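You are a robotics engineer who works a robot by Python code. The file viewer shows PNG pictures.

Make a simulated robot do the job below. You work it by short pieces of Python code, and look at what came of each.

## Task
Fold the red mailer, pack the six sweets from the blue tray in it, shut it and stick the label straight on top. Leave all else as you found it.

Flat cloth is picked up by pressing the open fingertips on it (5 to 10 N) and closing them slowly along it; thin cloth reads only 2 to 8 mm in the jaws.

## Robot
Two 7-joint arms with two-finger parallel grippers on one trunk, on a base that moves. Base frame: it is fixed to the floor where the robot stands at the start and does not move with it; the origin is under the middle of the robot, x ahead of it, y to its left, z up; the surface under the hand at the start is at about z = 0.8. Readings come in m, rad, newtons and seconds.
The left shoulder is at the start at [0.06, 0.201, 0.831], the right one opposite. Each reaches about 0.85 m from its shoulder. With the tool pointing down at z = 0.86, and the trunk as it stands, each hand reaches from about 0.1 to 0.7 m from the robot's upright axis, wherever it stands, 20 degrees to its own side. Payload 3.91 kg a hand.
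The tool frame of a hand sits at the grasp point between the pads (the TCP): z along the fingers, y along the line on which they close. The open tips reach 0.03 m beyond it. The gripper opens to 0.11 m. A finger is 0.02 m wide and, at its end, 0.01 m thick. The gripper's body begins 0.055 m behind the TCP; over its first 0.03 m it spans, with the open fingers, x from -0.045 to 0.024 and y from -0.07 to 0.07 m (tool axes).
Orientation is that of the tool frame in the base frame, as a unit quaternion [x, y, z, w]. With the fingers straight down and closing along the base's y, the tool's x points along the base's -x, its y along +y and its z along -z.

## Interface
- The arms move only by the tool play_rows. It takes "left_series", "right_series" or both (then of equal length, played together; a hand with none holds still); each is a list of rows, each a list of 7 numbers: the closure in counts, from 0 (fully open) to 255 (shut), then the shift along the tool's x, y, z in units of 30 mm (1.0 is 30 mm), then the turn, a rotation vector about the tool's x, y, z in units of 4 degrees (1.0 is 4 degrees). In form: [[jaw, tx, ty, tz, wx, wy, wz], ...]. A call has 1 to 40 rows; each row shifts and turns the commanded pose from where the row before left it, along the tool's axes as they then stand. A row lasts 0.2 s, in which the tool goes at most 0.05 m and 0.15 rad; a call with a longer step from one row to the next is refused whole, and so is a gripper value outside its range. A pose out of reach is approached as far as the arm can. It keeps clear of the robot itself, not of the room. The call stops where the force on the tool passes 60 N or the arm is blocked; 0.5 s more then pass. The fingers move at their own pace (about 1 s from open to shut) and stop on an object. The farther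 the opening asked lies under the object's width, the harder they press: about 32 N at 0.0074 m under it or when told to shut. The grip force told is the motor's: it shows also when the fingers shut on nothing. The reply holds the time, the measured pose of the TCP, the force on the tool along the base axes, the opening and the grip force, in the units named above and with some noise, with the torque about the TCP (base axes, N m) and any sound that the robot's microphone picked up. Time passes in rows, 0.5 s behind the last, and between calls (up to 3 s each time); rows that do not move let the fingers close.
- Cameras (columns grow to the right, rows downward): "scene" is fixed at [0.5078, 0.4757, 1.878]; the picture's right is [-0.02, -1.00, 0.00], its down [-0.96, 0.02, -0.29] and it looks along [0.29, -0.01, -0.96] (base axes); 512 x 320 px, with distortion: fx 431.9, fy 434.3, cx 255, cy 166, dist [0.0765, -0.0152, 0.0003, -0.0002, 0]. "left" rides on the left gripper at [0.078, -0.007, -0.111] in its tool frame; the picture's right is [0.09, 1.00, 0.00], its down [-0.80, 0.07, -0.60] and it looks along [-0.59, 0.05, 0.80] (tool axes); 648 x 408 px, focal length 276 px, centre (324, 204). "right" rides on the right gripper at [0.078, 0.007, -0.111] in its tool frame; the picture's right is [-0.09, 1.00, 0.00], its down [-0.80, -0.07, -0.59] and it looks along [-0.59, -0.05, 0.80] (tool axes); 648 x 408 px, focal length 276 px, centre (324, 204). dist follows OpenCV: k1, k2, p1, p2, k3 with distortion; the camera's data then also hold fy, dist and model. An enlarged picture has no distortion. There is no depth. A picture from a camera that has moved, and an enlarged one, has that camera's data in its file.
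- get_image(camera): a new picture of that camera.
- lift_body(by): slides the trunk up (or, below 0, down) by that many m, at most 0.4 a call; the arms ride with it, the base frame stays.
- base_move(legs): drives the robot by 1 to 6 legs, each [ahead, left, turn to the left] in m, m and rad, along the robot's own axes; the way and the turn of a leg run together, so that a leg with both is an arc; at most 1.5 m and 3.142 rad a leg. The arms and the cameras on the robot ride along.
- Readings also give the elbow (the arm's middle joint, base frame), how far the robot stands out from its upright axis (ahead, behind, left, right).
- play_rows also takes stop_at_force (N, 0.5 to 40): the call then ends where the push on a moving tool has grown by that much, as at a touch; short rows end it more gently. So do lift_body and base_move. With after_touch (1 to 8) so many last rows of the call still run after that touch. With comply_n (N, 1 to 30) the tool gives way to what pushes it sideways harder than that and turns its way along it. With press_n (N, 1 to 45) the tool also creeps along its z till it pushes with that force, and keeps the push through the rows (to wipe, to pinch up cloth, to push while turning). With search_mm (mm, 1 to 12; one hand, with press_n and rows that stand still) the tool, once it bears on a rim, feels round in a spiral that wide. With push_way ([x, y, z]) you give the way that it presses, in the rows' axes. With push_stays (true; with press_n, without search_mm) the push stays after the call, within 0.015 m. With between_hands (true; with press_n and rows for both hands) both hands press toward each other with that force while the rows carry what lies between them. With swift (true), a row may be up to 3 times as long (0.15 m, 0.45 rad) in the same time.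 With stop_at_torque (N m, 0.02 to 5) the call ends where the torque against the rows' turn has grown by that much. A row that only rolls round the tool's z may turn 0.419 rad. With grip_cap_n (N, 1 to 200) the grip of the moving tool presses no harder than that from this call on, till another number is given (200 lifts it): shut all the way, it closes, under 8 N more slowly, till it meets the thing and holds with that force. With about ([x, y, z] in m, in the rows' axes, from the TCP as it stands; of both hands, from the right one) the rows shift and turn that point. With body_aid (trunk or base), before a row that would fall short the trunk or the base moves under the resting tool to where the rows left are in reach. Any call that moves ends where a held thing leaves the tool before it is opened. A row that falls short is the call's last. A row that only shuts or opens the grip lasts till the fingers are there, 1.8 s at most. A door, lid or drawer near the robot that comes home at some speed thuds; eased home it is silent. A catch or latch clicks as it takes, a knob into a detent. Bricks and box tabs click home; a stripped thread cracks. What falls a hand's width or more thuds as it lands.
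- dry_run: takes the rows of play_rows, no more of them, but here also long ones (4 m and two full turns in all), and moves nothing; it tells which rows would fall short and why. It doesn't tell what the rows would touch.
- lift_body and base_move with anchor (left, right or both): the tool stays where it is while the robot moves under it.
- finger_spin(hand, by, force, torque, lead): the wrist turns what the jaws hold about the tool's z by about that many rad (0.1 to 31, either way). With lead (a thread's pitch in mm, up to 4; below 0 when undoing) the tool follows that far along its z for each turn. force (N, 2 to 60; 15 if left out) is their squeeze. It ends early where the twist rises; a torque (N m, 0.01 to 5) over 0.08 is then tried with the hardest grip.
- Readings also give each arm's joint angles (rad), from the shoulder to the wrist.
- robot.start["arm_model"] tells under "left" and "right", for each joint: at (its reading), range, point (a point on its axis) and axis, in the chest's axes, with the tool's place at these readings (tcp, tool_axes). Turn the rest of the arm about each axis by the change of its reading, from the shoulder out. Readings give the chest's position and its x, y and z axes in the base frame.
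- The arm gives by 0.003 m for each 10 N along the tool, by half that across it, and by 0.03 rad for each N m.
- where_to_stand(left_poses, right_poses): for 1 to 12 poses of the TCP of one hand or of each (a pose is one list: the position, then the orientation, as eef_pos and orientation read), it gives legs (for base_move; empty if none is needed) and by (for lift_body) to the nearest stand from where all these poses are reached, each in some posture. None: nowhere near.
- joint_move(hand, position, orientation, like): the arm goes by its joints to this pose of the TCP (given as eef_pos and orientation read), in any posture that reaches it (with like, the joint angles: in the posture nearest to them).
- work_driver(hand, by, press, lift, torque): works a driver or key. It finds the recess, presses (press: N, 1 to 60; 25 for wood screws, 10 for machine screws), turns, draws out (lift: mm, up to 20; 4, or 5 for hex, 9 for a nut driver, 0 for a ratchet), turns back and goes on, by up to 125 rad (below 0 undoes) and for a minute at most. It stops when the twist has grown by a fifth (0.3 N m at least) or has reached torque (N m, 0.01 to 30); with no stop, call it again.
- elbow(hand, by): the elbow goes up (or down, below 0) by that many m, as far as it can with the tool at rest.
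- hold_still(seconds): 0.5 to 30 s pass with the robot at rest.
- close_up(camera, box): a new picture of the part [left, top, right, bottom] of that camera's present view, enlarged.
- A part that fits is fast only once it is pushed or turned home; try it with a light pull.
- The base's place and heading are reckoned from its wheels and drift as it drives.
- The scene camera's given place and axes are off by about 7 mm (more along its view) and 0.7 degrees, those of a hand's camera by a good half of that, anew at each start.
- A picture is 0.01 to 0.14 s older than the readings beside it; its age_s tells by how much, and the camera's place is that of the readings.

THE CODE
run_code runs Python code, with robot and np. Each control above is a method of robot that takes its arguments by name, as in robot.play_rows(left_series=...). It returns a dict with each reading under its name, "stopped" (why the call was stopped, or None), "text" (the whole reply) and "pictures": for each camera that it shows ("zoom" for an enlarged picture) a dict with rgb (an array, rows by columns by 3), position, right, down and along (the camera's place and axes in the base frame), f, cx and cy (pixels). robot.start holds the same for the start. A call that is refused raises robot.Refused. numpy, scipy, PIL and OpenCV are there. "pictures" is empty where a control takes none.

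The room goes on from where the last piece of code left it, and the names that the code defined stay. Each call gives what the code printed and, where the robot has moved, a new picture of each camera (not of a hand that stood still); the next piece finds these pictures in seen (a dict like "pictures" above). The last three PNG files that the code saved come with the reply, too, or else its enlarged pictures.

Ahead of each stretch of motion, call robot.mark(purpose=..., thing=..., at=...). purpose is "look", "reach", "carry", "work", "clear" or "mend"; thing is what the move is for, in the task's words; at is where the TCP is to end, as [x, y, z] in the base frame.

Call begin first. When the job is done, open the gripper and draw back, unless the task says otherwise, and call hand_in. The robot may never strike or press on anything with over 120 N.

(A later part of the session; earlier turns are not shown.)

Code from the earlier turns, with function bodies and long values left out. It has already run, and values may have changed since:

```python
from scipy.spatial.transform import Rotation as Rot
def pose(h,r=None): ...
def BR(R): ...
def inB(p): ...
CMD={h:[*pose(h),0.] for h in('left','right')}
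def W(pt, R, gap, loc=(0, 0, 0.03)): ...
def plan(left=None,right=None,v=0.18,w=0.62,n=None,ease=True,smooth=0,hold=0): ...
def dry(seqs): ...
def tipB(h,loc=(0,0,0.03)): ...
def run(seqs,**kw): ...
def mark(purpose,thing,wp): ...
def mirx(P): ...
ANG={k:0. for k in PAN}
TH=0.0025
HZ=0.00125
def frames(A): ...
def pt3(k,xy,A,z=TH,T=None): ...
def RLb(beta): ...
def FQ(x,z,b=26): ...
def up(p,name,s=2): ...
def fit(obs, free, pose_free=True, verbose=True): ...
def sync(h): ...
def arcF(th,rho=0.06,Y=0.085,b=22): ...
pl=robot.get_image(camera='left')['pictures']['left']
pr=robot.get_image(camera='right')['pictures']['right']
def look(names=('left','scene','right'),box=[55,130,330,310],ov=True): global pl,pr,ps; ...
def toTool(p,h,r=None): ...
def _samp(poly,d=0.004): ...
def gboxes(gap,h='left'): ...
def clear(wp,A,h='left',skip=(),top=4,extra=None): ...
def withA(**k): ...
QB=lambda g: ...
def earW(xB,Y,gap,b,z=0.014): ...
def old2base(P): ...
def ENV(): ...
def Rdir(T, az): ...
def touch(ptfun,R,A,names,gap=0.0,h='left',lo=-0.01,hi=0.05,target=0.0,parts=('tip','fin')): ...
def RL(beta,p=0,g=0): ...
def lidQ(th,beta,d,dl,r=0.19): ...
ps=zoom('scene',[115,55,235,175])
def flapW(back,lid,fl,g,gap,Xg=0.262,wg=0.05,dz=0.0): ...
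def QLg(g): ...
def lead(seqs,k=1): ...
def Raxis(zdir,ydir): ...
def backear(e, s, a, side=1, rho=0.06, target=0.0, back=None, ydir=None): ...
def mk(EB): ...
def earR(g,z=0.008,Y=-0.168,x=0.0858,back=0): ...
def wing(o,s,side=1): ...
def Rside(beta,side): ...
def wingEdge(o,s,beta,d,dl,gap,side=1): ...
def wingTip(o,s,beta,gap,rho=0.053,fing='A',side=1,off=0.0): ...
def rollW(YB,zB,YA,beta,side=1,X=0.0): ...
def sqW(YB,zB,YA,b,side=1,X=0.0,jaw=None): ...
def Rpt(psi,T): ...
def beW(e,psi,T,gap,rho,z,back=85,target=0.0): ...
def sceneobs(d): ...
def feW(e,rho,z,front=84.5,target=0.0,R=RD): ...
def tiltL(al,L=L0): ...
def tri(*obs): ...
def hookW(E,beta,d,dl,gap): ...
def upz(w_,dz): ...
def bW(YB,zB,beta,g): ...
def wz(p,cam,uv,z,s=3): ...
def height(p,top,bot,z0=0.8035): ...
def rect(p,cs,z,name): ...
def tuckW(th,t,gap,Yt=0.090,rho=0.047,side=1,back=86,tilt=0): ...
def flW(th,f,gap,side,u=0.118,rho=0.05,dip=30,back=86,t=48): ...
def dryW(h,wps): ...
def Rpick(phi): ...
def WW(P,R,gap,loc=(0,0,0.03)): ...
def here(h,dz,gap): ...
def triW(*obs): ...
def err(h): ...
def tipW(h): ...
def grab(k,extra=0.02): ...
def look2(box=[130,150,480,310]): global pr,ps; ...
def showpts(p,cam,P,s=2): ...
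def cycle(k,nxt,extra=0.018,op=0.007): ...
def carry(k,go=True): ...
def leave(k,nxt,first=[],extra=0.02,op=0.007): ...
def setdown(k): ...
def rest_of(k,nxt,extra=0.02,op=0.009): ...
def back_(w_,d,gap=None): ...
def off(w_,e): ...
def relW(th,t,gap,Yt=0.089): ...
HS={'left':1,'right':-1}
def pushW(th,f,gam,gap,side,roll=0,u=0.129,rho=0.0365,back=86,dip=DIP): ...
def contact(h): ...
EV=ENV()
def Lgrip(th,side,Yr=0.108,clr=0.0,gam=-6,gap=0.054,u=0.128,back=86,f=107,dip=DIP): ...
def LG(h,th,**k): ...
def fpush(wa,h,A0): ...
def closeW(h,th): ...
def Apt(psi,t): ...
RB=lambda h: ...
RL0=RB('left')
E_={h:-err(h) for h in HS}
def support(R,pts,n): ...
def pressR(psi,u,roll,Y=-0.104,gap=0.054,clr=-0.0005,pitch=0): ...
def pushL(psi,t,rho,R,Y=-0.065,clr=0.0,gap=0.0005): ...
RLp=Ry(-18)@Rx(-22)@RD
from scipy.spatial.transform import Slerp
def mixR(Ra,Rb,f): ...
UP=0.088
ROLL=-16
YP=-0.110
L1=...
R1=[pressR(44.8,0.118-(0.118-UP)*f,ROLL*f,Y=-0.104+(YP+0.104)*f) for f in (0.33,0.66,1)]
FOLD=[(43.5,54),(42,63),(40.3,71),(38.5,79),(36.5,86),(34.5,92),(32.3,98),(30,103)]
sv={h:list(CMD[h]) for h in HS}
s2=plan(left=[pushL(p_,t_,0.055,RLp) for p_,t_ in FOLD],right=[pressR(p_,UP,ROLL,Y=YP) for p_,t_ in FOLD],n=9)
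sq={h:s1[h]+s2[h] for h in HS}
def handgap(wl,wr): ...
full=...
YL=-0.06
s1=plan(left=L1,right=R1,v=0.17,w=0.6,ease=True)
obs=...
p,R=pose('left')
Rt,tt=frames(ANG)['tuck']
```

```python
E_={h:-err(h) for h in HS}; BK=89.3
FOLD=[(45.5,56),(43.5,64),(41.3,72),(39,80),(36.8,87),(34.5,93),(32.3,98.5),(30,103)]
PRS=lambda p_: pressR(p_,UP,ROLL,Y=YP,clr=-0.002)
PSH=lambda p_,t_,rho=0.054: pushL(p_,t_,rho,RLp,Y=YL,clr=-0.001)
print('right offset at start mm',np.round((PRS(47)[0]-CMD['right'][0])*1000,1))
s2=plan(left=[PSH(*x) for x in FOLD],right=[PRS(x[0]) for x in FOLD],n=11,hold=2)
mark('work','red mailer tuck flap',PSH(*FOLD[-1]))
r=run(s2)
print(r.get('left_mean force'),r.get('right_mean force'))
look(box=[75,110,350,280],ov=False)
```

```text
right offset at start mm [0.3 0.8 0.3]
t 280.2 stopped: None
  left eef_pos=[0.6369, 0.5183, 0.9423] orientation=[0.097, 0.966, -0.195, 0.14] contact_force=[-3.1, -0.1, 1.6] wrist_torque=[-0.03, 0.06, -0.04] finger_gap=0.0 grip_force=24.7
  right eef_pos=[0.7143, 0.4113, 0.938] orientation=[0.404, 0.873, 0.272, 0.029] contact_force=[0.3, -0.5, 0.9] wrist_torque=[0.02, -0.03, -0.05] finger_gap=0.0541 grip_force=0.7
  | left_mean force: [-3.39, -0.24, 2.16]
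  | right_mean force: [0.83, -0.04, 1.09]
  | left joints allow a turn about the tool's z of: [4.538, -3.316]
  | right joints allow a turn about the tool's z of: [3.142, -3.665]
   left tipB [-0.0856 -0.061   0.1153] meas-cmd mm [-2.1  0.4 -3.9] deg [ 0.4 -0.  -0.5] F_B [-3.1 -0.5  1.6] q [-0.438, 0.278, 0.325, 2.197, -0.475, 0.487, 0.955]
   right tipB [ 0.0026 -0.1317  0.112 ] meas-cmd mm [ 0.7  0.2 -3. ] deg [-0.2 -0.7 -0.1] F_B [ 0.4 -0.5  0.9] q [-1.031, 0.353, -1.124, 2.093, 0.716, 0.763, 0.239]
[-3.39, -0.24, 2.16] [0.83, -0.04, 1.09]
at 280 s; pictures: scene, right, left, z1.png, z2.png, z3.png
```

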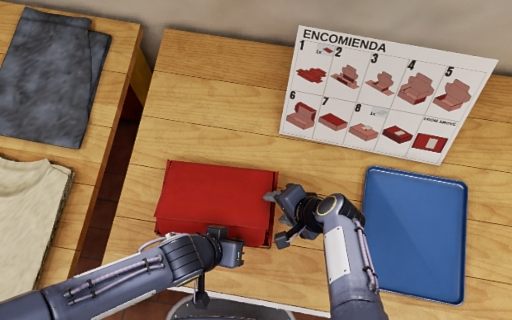

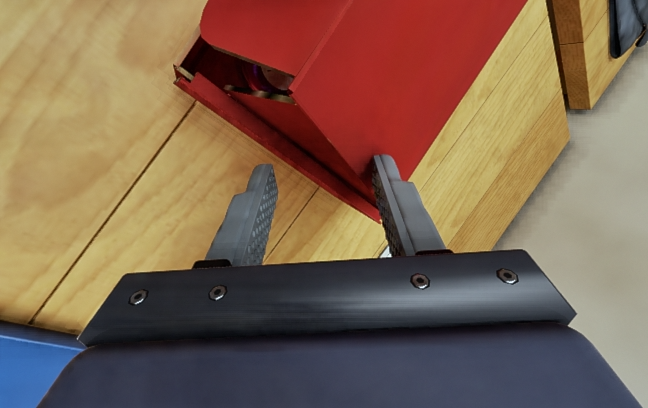

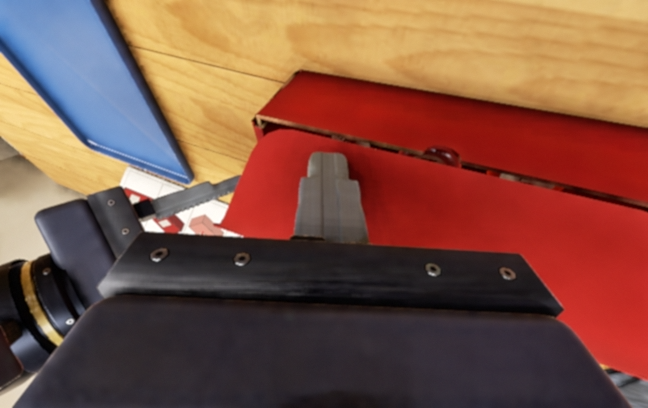

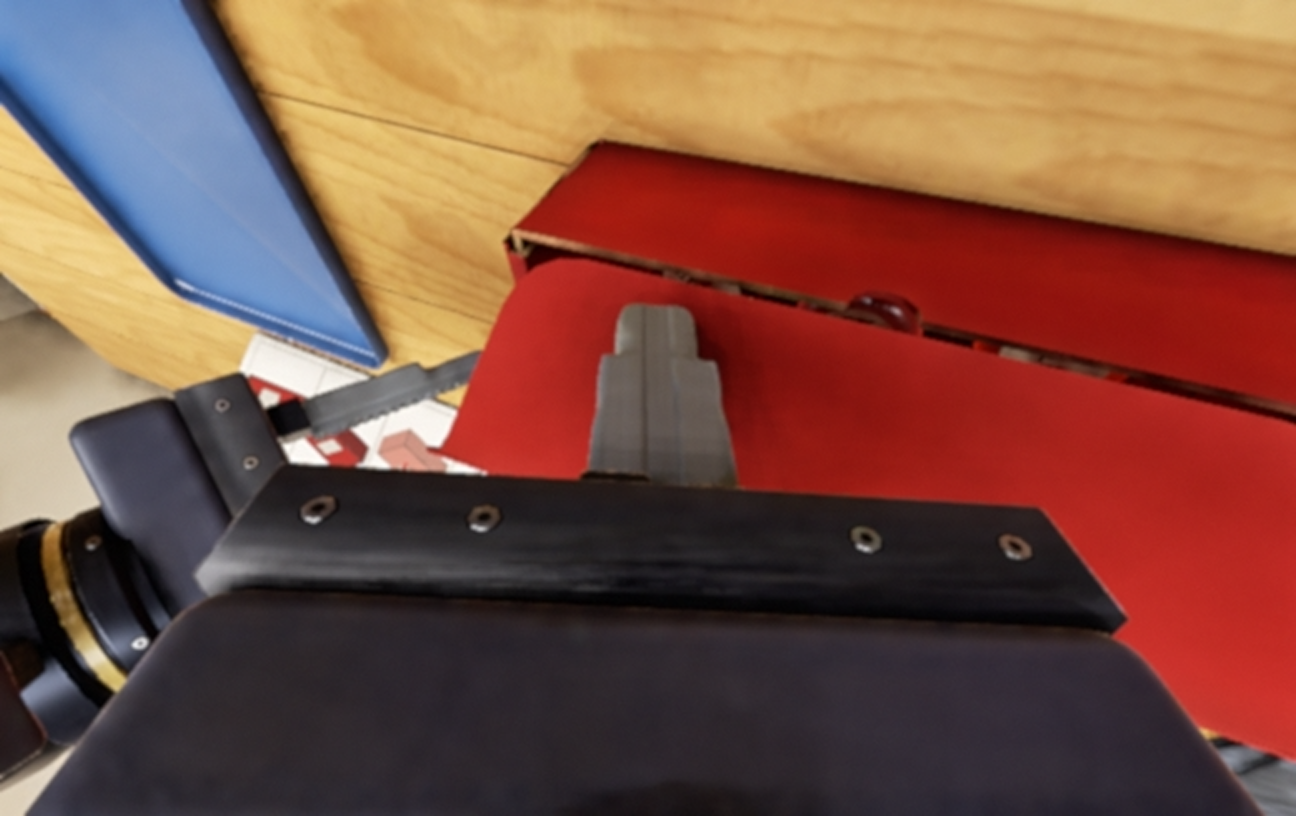

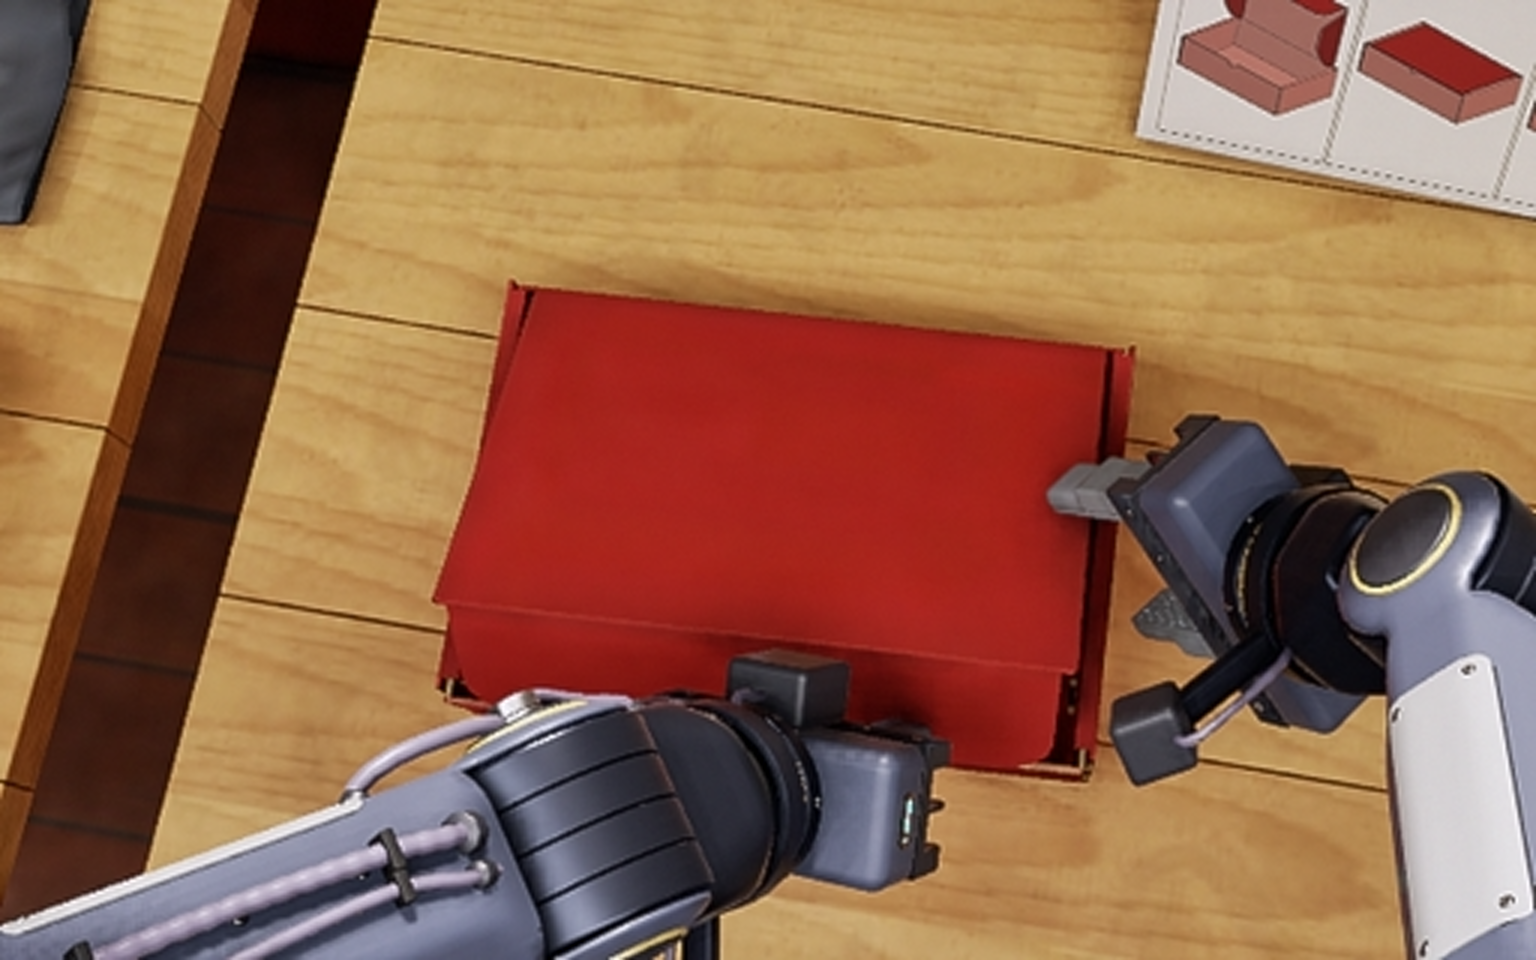

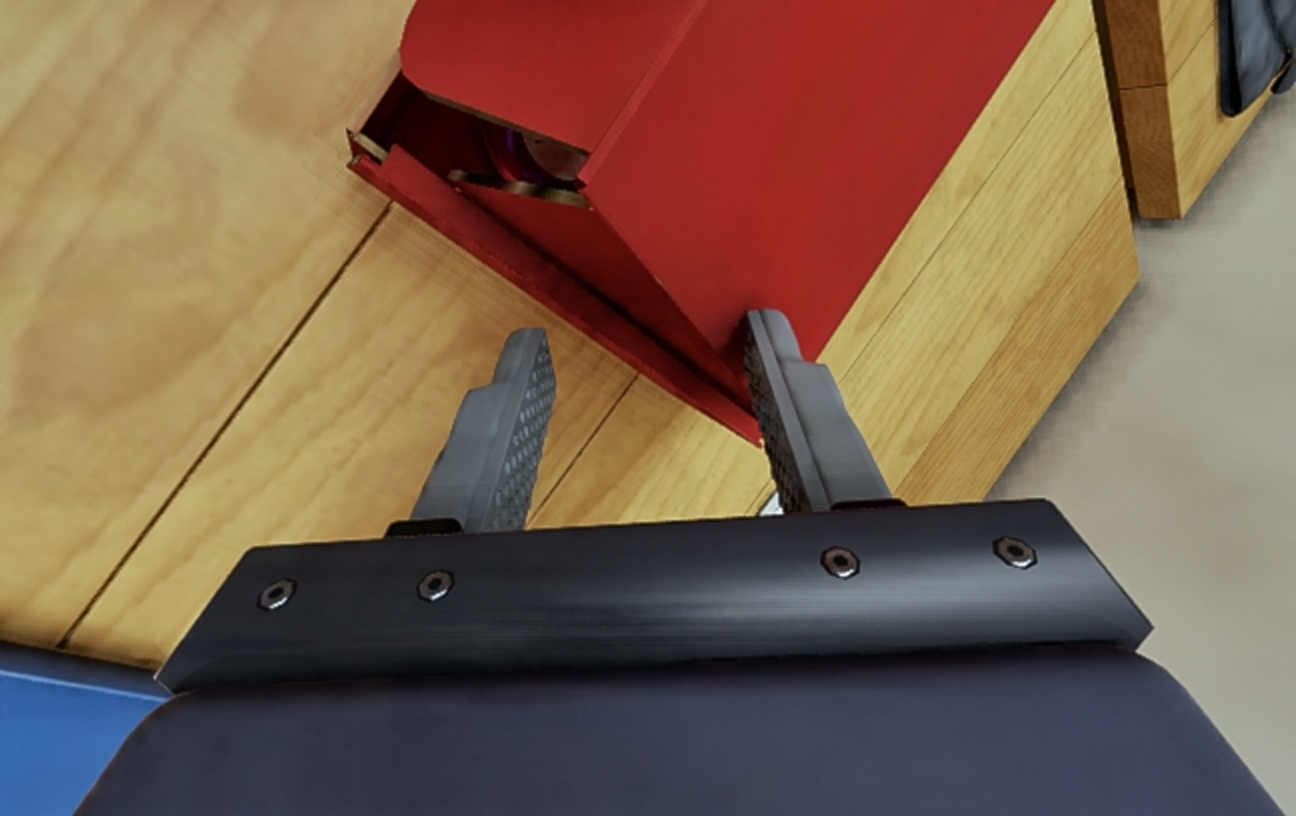

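```python
ANG.update(lid=61,tuck=95)
obs=sceneobs(dict(fwR=(1087,778),fwL=(446,701),lidL=(432,601),lidR=(1076,670),bwL=(513,284),bwR=(1133,349)))
obs+=[(pl,'left','front',(-0.1683,-0.1313),(513,232),2,HZ),(pl,'left','floor',(-0.0875,-0.1313),(601,141),2,0),
      (pl,'left','lid',(0.339,-0.123),(428,450),2,0),(pl,'left','tuck',(0.4145,-0.098),(580,259),2,0),(pl,'left','front',(-0.1683,-0.0105),(848,309),2,HZ),(pl,'left','front',(-0.1683,0.0105),(923,329),2,HZ),
      (pr,'right','lid',(0.339,-0.123),(582,186),2,0),(pr,'right','fR',(0.307,-0.195),(449,177),2,HZ),(pr,'right','front',(-0.1683,-0.1313),(347,130),2,0),(pr,'right','tuck',(0.394,-0.118),(428,94),2,0),(pr,'right','back',(0.169,-0.1313),(761,444),2,0)]
fit(obs,['lid','fR','tuck','back'],pose_free=True)
look(box=[75,110,350,280],ov=True)
print('psi',180-ANG['back']-ANG['lid'],'crease',pt3('lid',(0.339,0),ANG,HZ),'tip',pt3('tuck',(0.4145,0),ANG,0),'front top',pt3('front',(-0.1683,0.1),ANG,TH))
for h in HS:
    p,R=pose(h); print(h,tipB(h),clear((p,R,CMD[h][2]),ANG,h,top=3))
p,R=pose('left'); Rt,tt=frames(ANG)['tuck']
print([np.round(Rt.T@(inB(p+R@np.array([x,y,0.03]))-tt)-[0.339,0,0],4) for x in (-0.009,0.009) for y in(-0.01,0.01)])
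p,R=pose('right'); Rt,tt=frames(ANG)['lid']
print([np.round(Rt.T@(inB(p+R@np.array([x,0.027,0.03]))-tt)-[0.1695,0,0],4) for x in (-0.009,0.009)])
```

```text
shift mm [10.9 -0.1] dH -0.42 {'lid': np.float64(63.3), 'fR': np.float64(88.7), 'tuck': np.float64(95.8), 'back': np.float64(90.4)} res mm [-2.8 -3.2 -1.7 -2.   0.8 -0.9 -1.1  0.8  1.6  0.3 -4.1  1.4 -3.  -0.9
 -0.  -2.8 -1.4 -0.6 -0.1  0.1 -1.1 -0.3 -2.1 -1.3 -0.   0.2  1.2  0.7
 -0.3 -0.1 -0.7  0.6  2.  -0.8]
{'C': array([0.74748772, 0.55572622]), 'H': np.float64(-7.761390057366194), 'ZT': 0.8005}
psi 26.3475926365075 crease [-0.06495931  0.          0.1584748 ] tip [-0.09259133  0.          0.08820188] front top [-0.09118505  0.1         0.0819756 ]
left [-0.096  -0.0631  0.1153] [(3.3, 'tipp', 'tuck'), (6.0, 'tipm', 'tuck'), (12.7, 'finp', 'tuck')]
right [-0.0072 -0.1331  0.112 ] [(0.7, 'tipp', 'lid'), (3.9, 'tipp', 'fR'), (14.8, 'finp', 'lid')]
[array([ 0.0429, -0.0724, -0.0079]), array([ 0.0486, -0.0538, -0.0033]), array([ 0.0541, -0.0723, -0.022 ]), array([ 0.0598, -0.0537, -0.0174])]
[array([ 0.0814, -0.1221, -0.0038]), array([ 0.0951, -0.1109, -0.0004])]
at 280 s; pictures: z1.png, z2.png, z3.png
```

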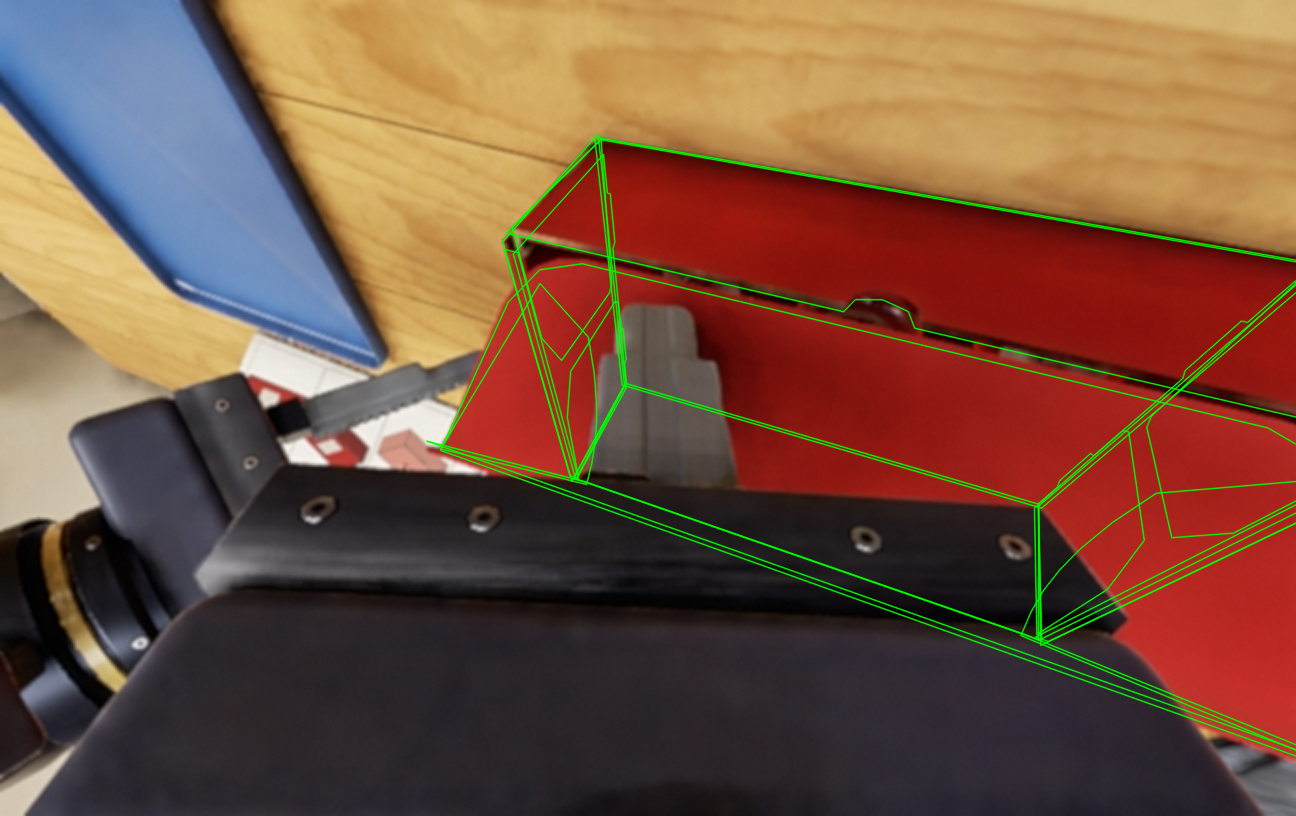

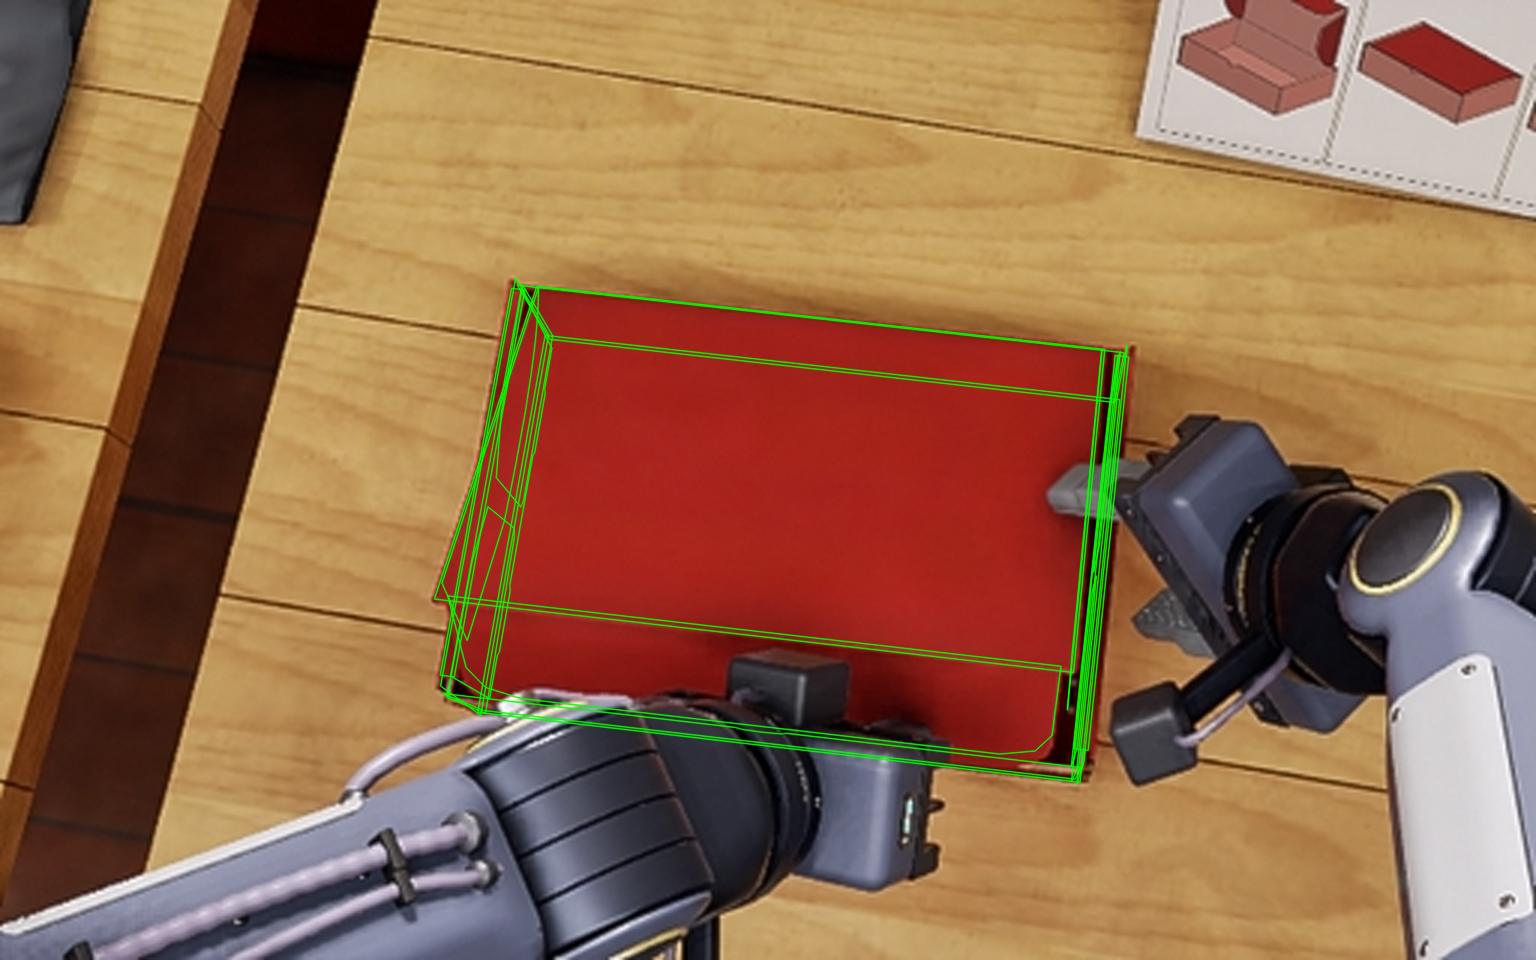

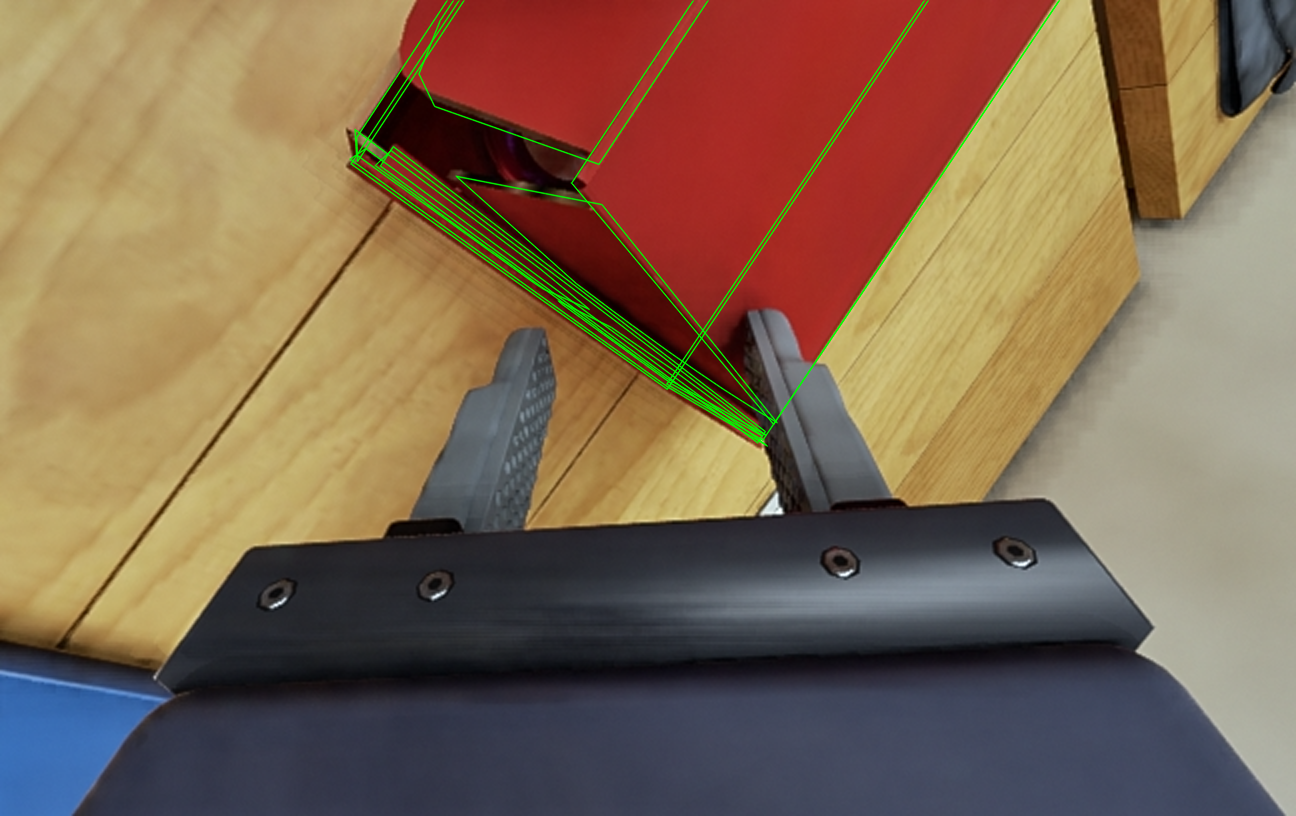

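```python
Rw=BR(np.eye(3))
wl=off(tuple(CMD['left']),Rw@np.array([0.009,0,0.002])); wr=off(tuple(CMD['right']),Rw@np.array([-0.001,0,0.0005]))
mark('work','red mailer tuck flap',wl)
r=run(plan(left=[wl],right=[wr],n=4,hold=2))
print(r.get('left_mean force'),r.get('right_mean force'))
look(box=[75,110,350,280],ov=False)
```

```text
t 281.5 stopped: None
  left eef_pos=[0.6445, 0.5177, 0.9422] orientation=[0.095, 0.967, -0.192, 0.14] contact_force=[-4.3, 1.8, -1.3] wrist_torque=[0.06, 0.12, -0.02] finger_gap=0.0 grip_force=24.9
  right eef_pos=[0.713, 0.4126, 0.9404] orientation=[0.404, 0.872, 0.274, 0.03] contact_force=[2.2, -1.0, 4.3] wrist_torque=[0.14, -0.09, -0.05] finger_gap=0.0545 grip_force=1.6
  | left_mean force: [-4.61, 1.59, -0.79]
  | right_mean force: [2.44, -0.27, 3.68]
  | left joints allow a turn about the tool's z of: [4.538, -3.316]
  | right joints allow a turn about the tool's z of: [3.142, -3.665]
   left tipB [-0.0883 -0.0625  0.1151] meas-cmd mm [-3.5  1.  -6. ] deg [ 0.7  0.  -0.3] F_B [-4.5  1.2 -1.3] q [-0.424, 0.293, 0.323, 2.173, -0.468, 0.499, 0.932]
   right tipB [-0.0085 -0.1319  0.1145] meas-cmd mm [ 0.3  1.4 -1.1] deg [-0.1 -0.9 -0.2] F_B [ 2.3 -0.7  4.3] q [-1.04, 0.344, -1.131, 2.094, 0.71, 0.761, 0.244]
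[-4.61, 1.59, -0.79] [2.44, -0.27, 3.68]
at 282 s; pictures: scene, left, z1.png, z2.png, z3.png
```

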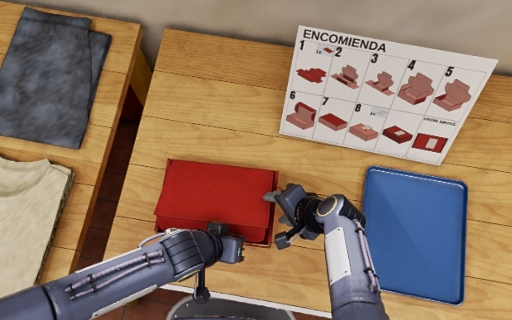

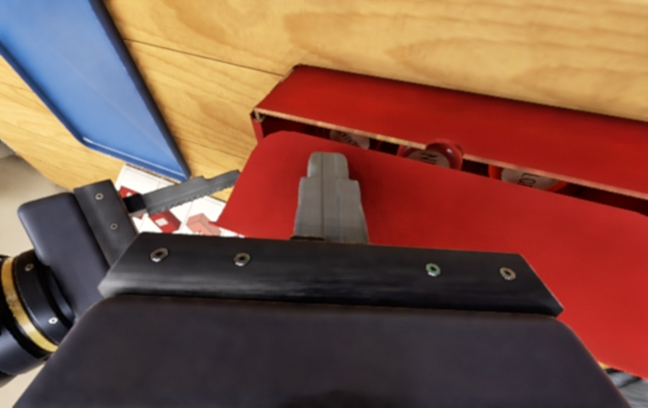

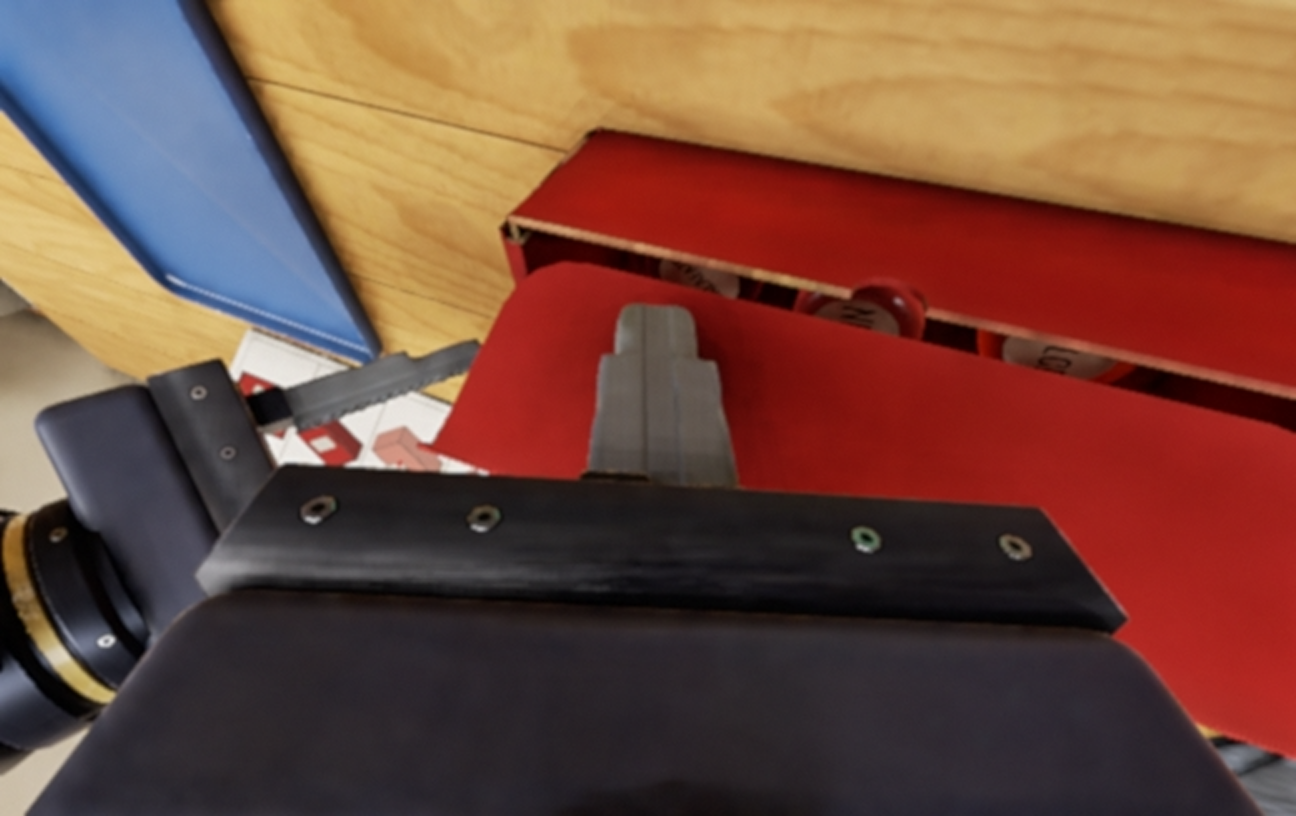

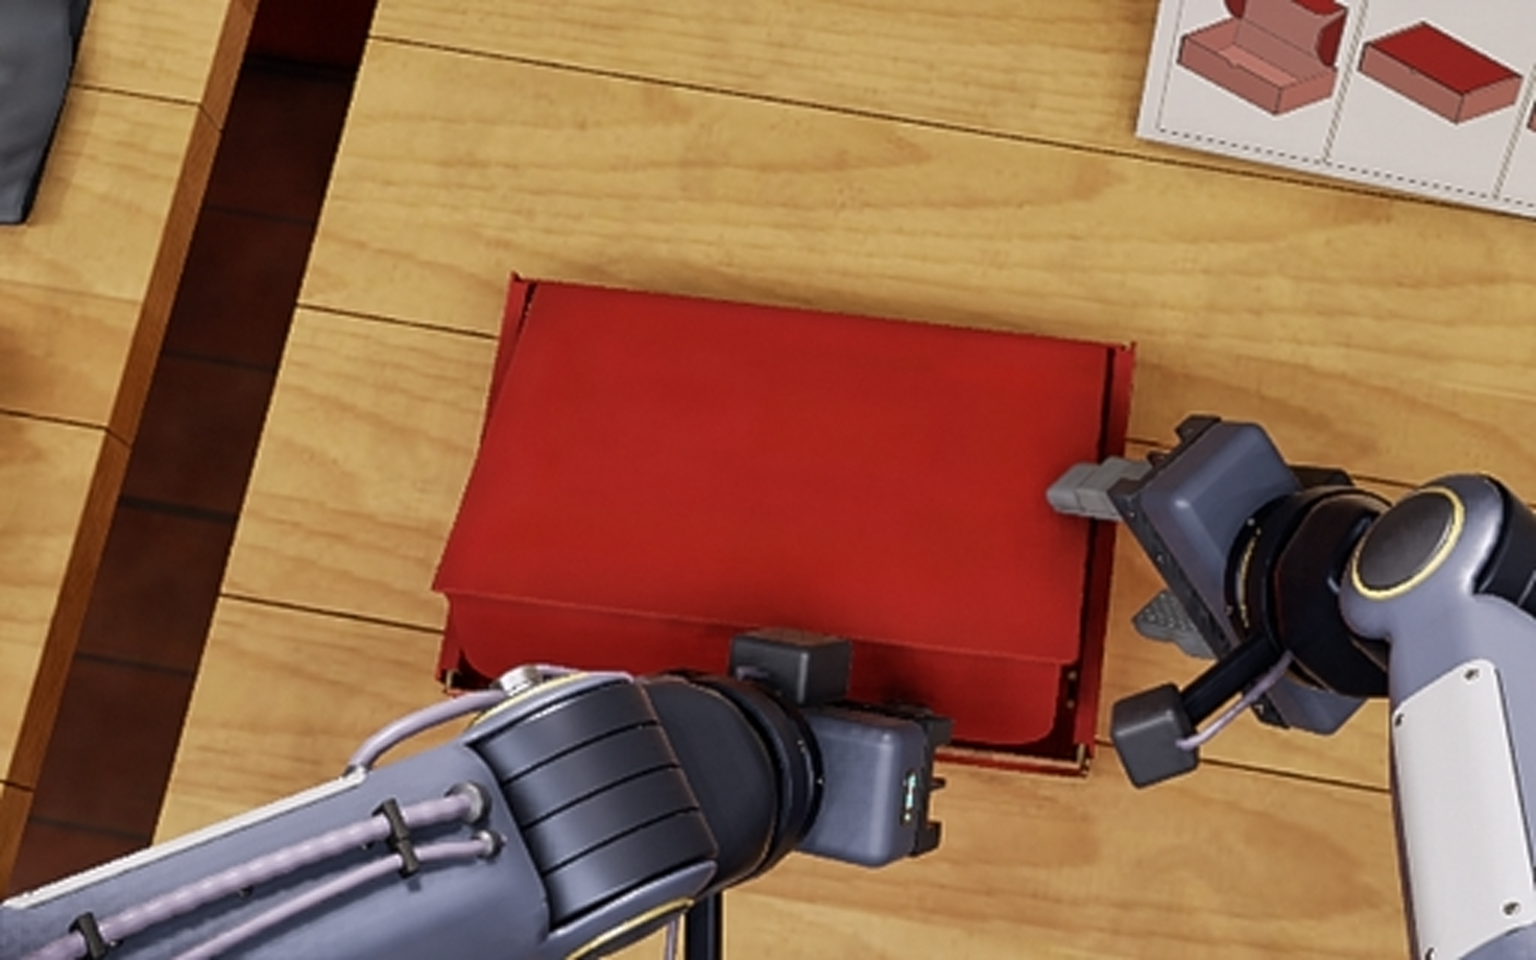

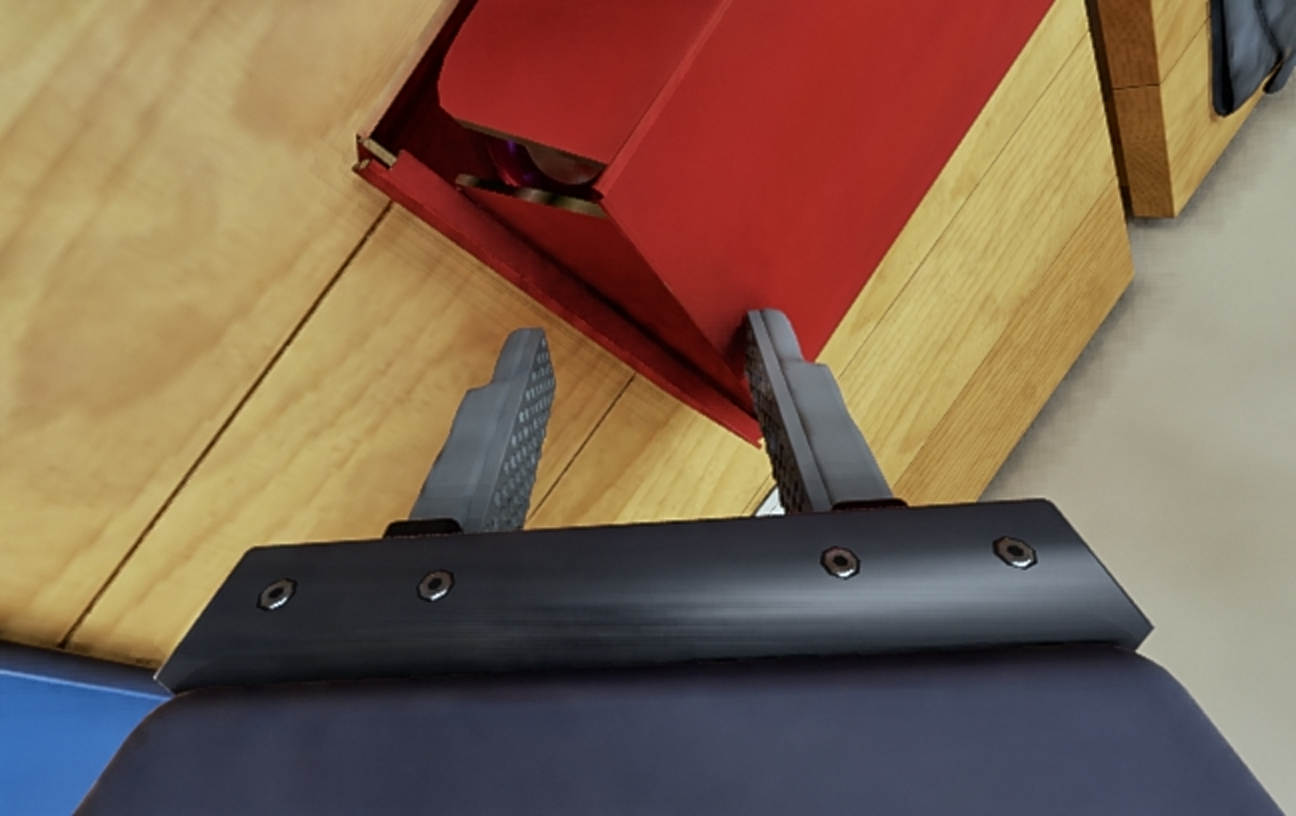

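```python
ANG.update(tuck=101)
obs=sceneobs(dict(fwR=(1087,772),fwL=(446,692),lidL=(432,589),lidR=(1077,660),bwL=(514,275),bwR=(1134,344)))
obs+=[(pl,'left','front',(-0.1683,-0.1313),(510,217),2,HZ),(pl,'left','floor',(-0.0875,-0.1313),(598,128),2,0),
      (pl,'left','lid',(0.339,-0.123),(420,446),2,0),(pl,'left','tuck',(0.4145,-0.098),(582,263),2,0),(pl,'left','front',(-0.1683,-0.0105),(850,292),2,HZ),(pl,'left','front',(-0.1683,0.0105),(926,311),2,HZ),
      (pr,'right','lid',(0.339,-0.123),(598,196),2,0),(pr,'right','fR',(0.307,-0.195),(457,181),2,HZ),(pr,'right','front',(-0.1683,-0.1313),(357,135),2,0),(pr,'right','tuck',(0.394,-0.118),(460,120),2,0),(pr,'right','back',(0.169,-0.1313),(760,444),2,0),
      (ps,'scene','tuck',(0.4145,-0.098),(1010,742),3,0)]
fit(obs,['lid','fR','tuck','back'],pose_free=True)
look(box=[75,110,350,280],ov=True)
print('psi',180-ANG['back']-ANG['lid'],'crease',pt3('lid',(0.339,0),ANG,HZ),'tip',pt3('tuck',(0.4145,0),ANG,0),'front top',pt3('front',(-0.1683,0.1),ANG,TH))
for h in HS:
    p,R=pose(h); print(h,tipB(h),clear((p,R,CMD[h][2]),ANG,h,top=3))
p,R=pose('left'); Rt,tt=frames(ANG)['tuck']
print([np.round(Rt.T@(inB(p+R@np.array([x,y,0.03]))-tt)-[0.339,0,0],4) for x in (-0.009,0.009) for y in(-0.01,0.01)])
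p,R=pose('right'); Rt,tt=frames(ANG)['lid']
print([np.round(Rt.T@(inB(p+R@np.array([x,0.027,0.03]))-tt)-[0.1695,0,0],4) for x in (-0.009,0.009)])
```

```text
shift mm [ 1.8 -0.2] dH -0.22 {'lid': np.float64(63.9), 'fR': np.float64(89.2), 'tuck': np.float64(100.2), 'back': np.float64(89.4)} res mm [-3.  -2.1 -1.7 -0.7  1.1 -0.7 -1.4  1.1  2.1  0.7 -3.9  0.9 -4.  -0.1
 -0.4 -2.  -1.6 -0.3 -1.  -0.4 -1.1  1.  -1.9  0.3 -0.4  1.   1.7  1.1
 -1.1  0.  -1.6  0.9  1.2 -1.1 -4.  -1.4]
{'C': array([0.74929966, 0.55550648]), 'H': np.float64(-7.979055654655393), 'ZT': 0.8005}
psi 26.70251618809779 crease [-0.06302659  0.          0.15941132] tip [-0.08564187  0.          0.08736715] front top [-0.09118505  0.1         0.0819756 ]
left [-0.0899 -0.0628  0.1151] [(2.5, 'tipp', 'tuck'), (4.8, 'tipm', 'tuck'), (10.9, 'finp', 'tuck')]
right [-0.0099 -0.1319  0.1145] [(0.6, 'tipp', 'lid'), (4.2, 'tipp', 'fR'), (14.5, 'finp', 'lid')]
[array([ 0.0421, -0.0721, -0.0066]), array([ 0.048 , -0.0535, -0.0025]), array([ 0.0522, -0.0722, -0.0214]), array([ 0.0582, -0.0535, -0.0174])]
[array([ 0.0864, -0.121 , -0.0037]), array([ 0.1   , -0.1098, -0.0003])]
at 282 s; pictures: z1.png, z2.png, z3.png
```

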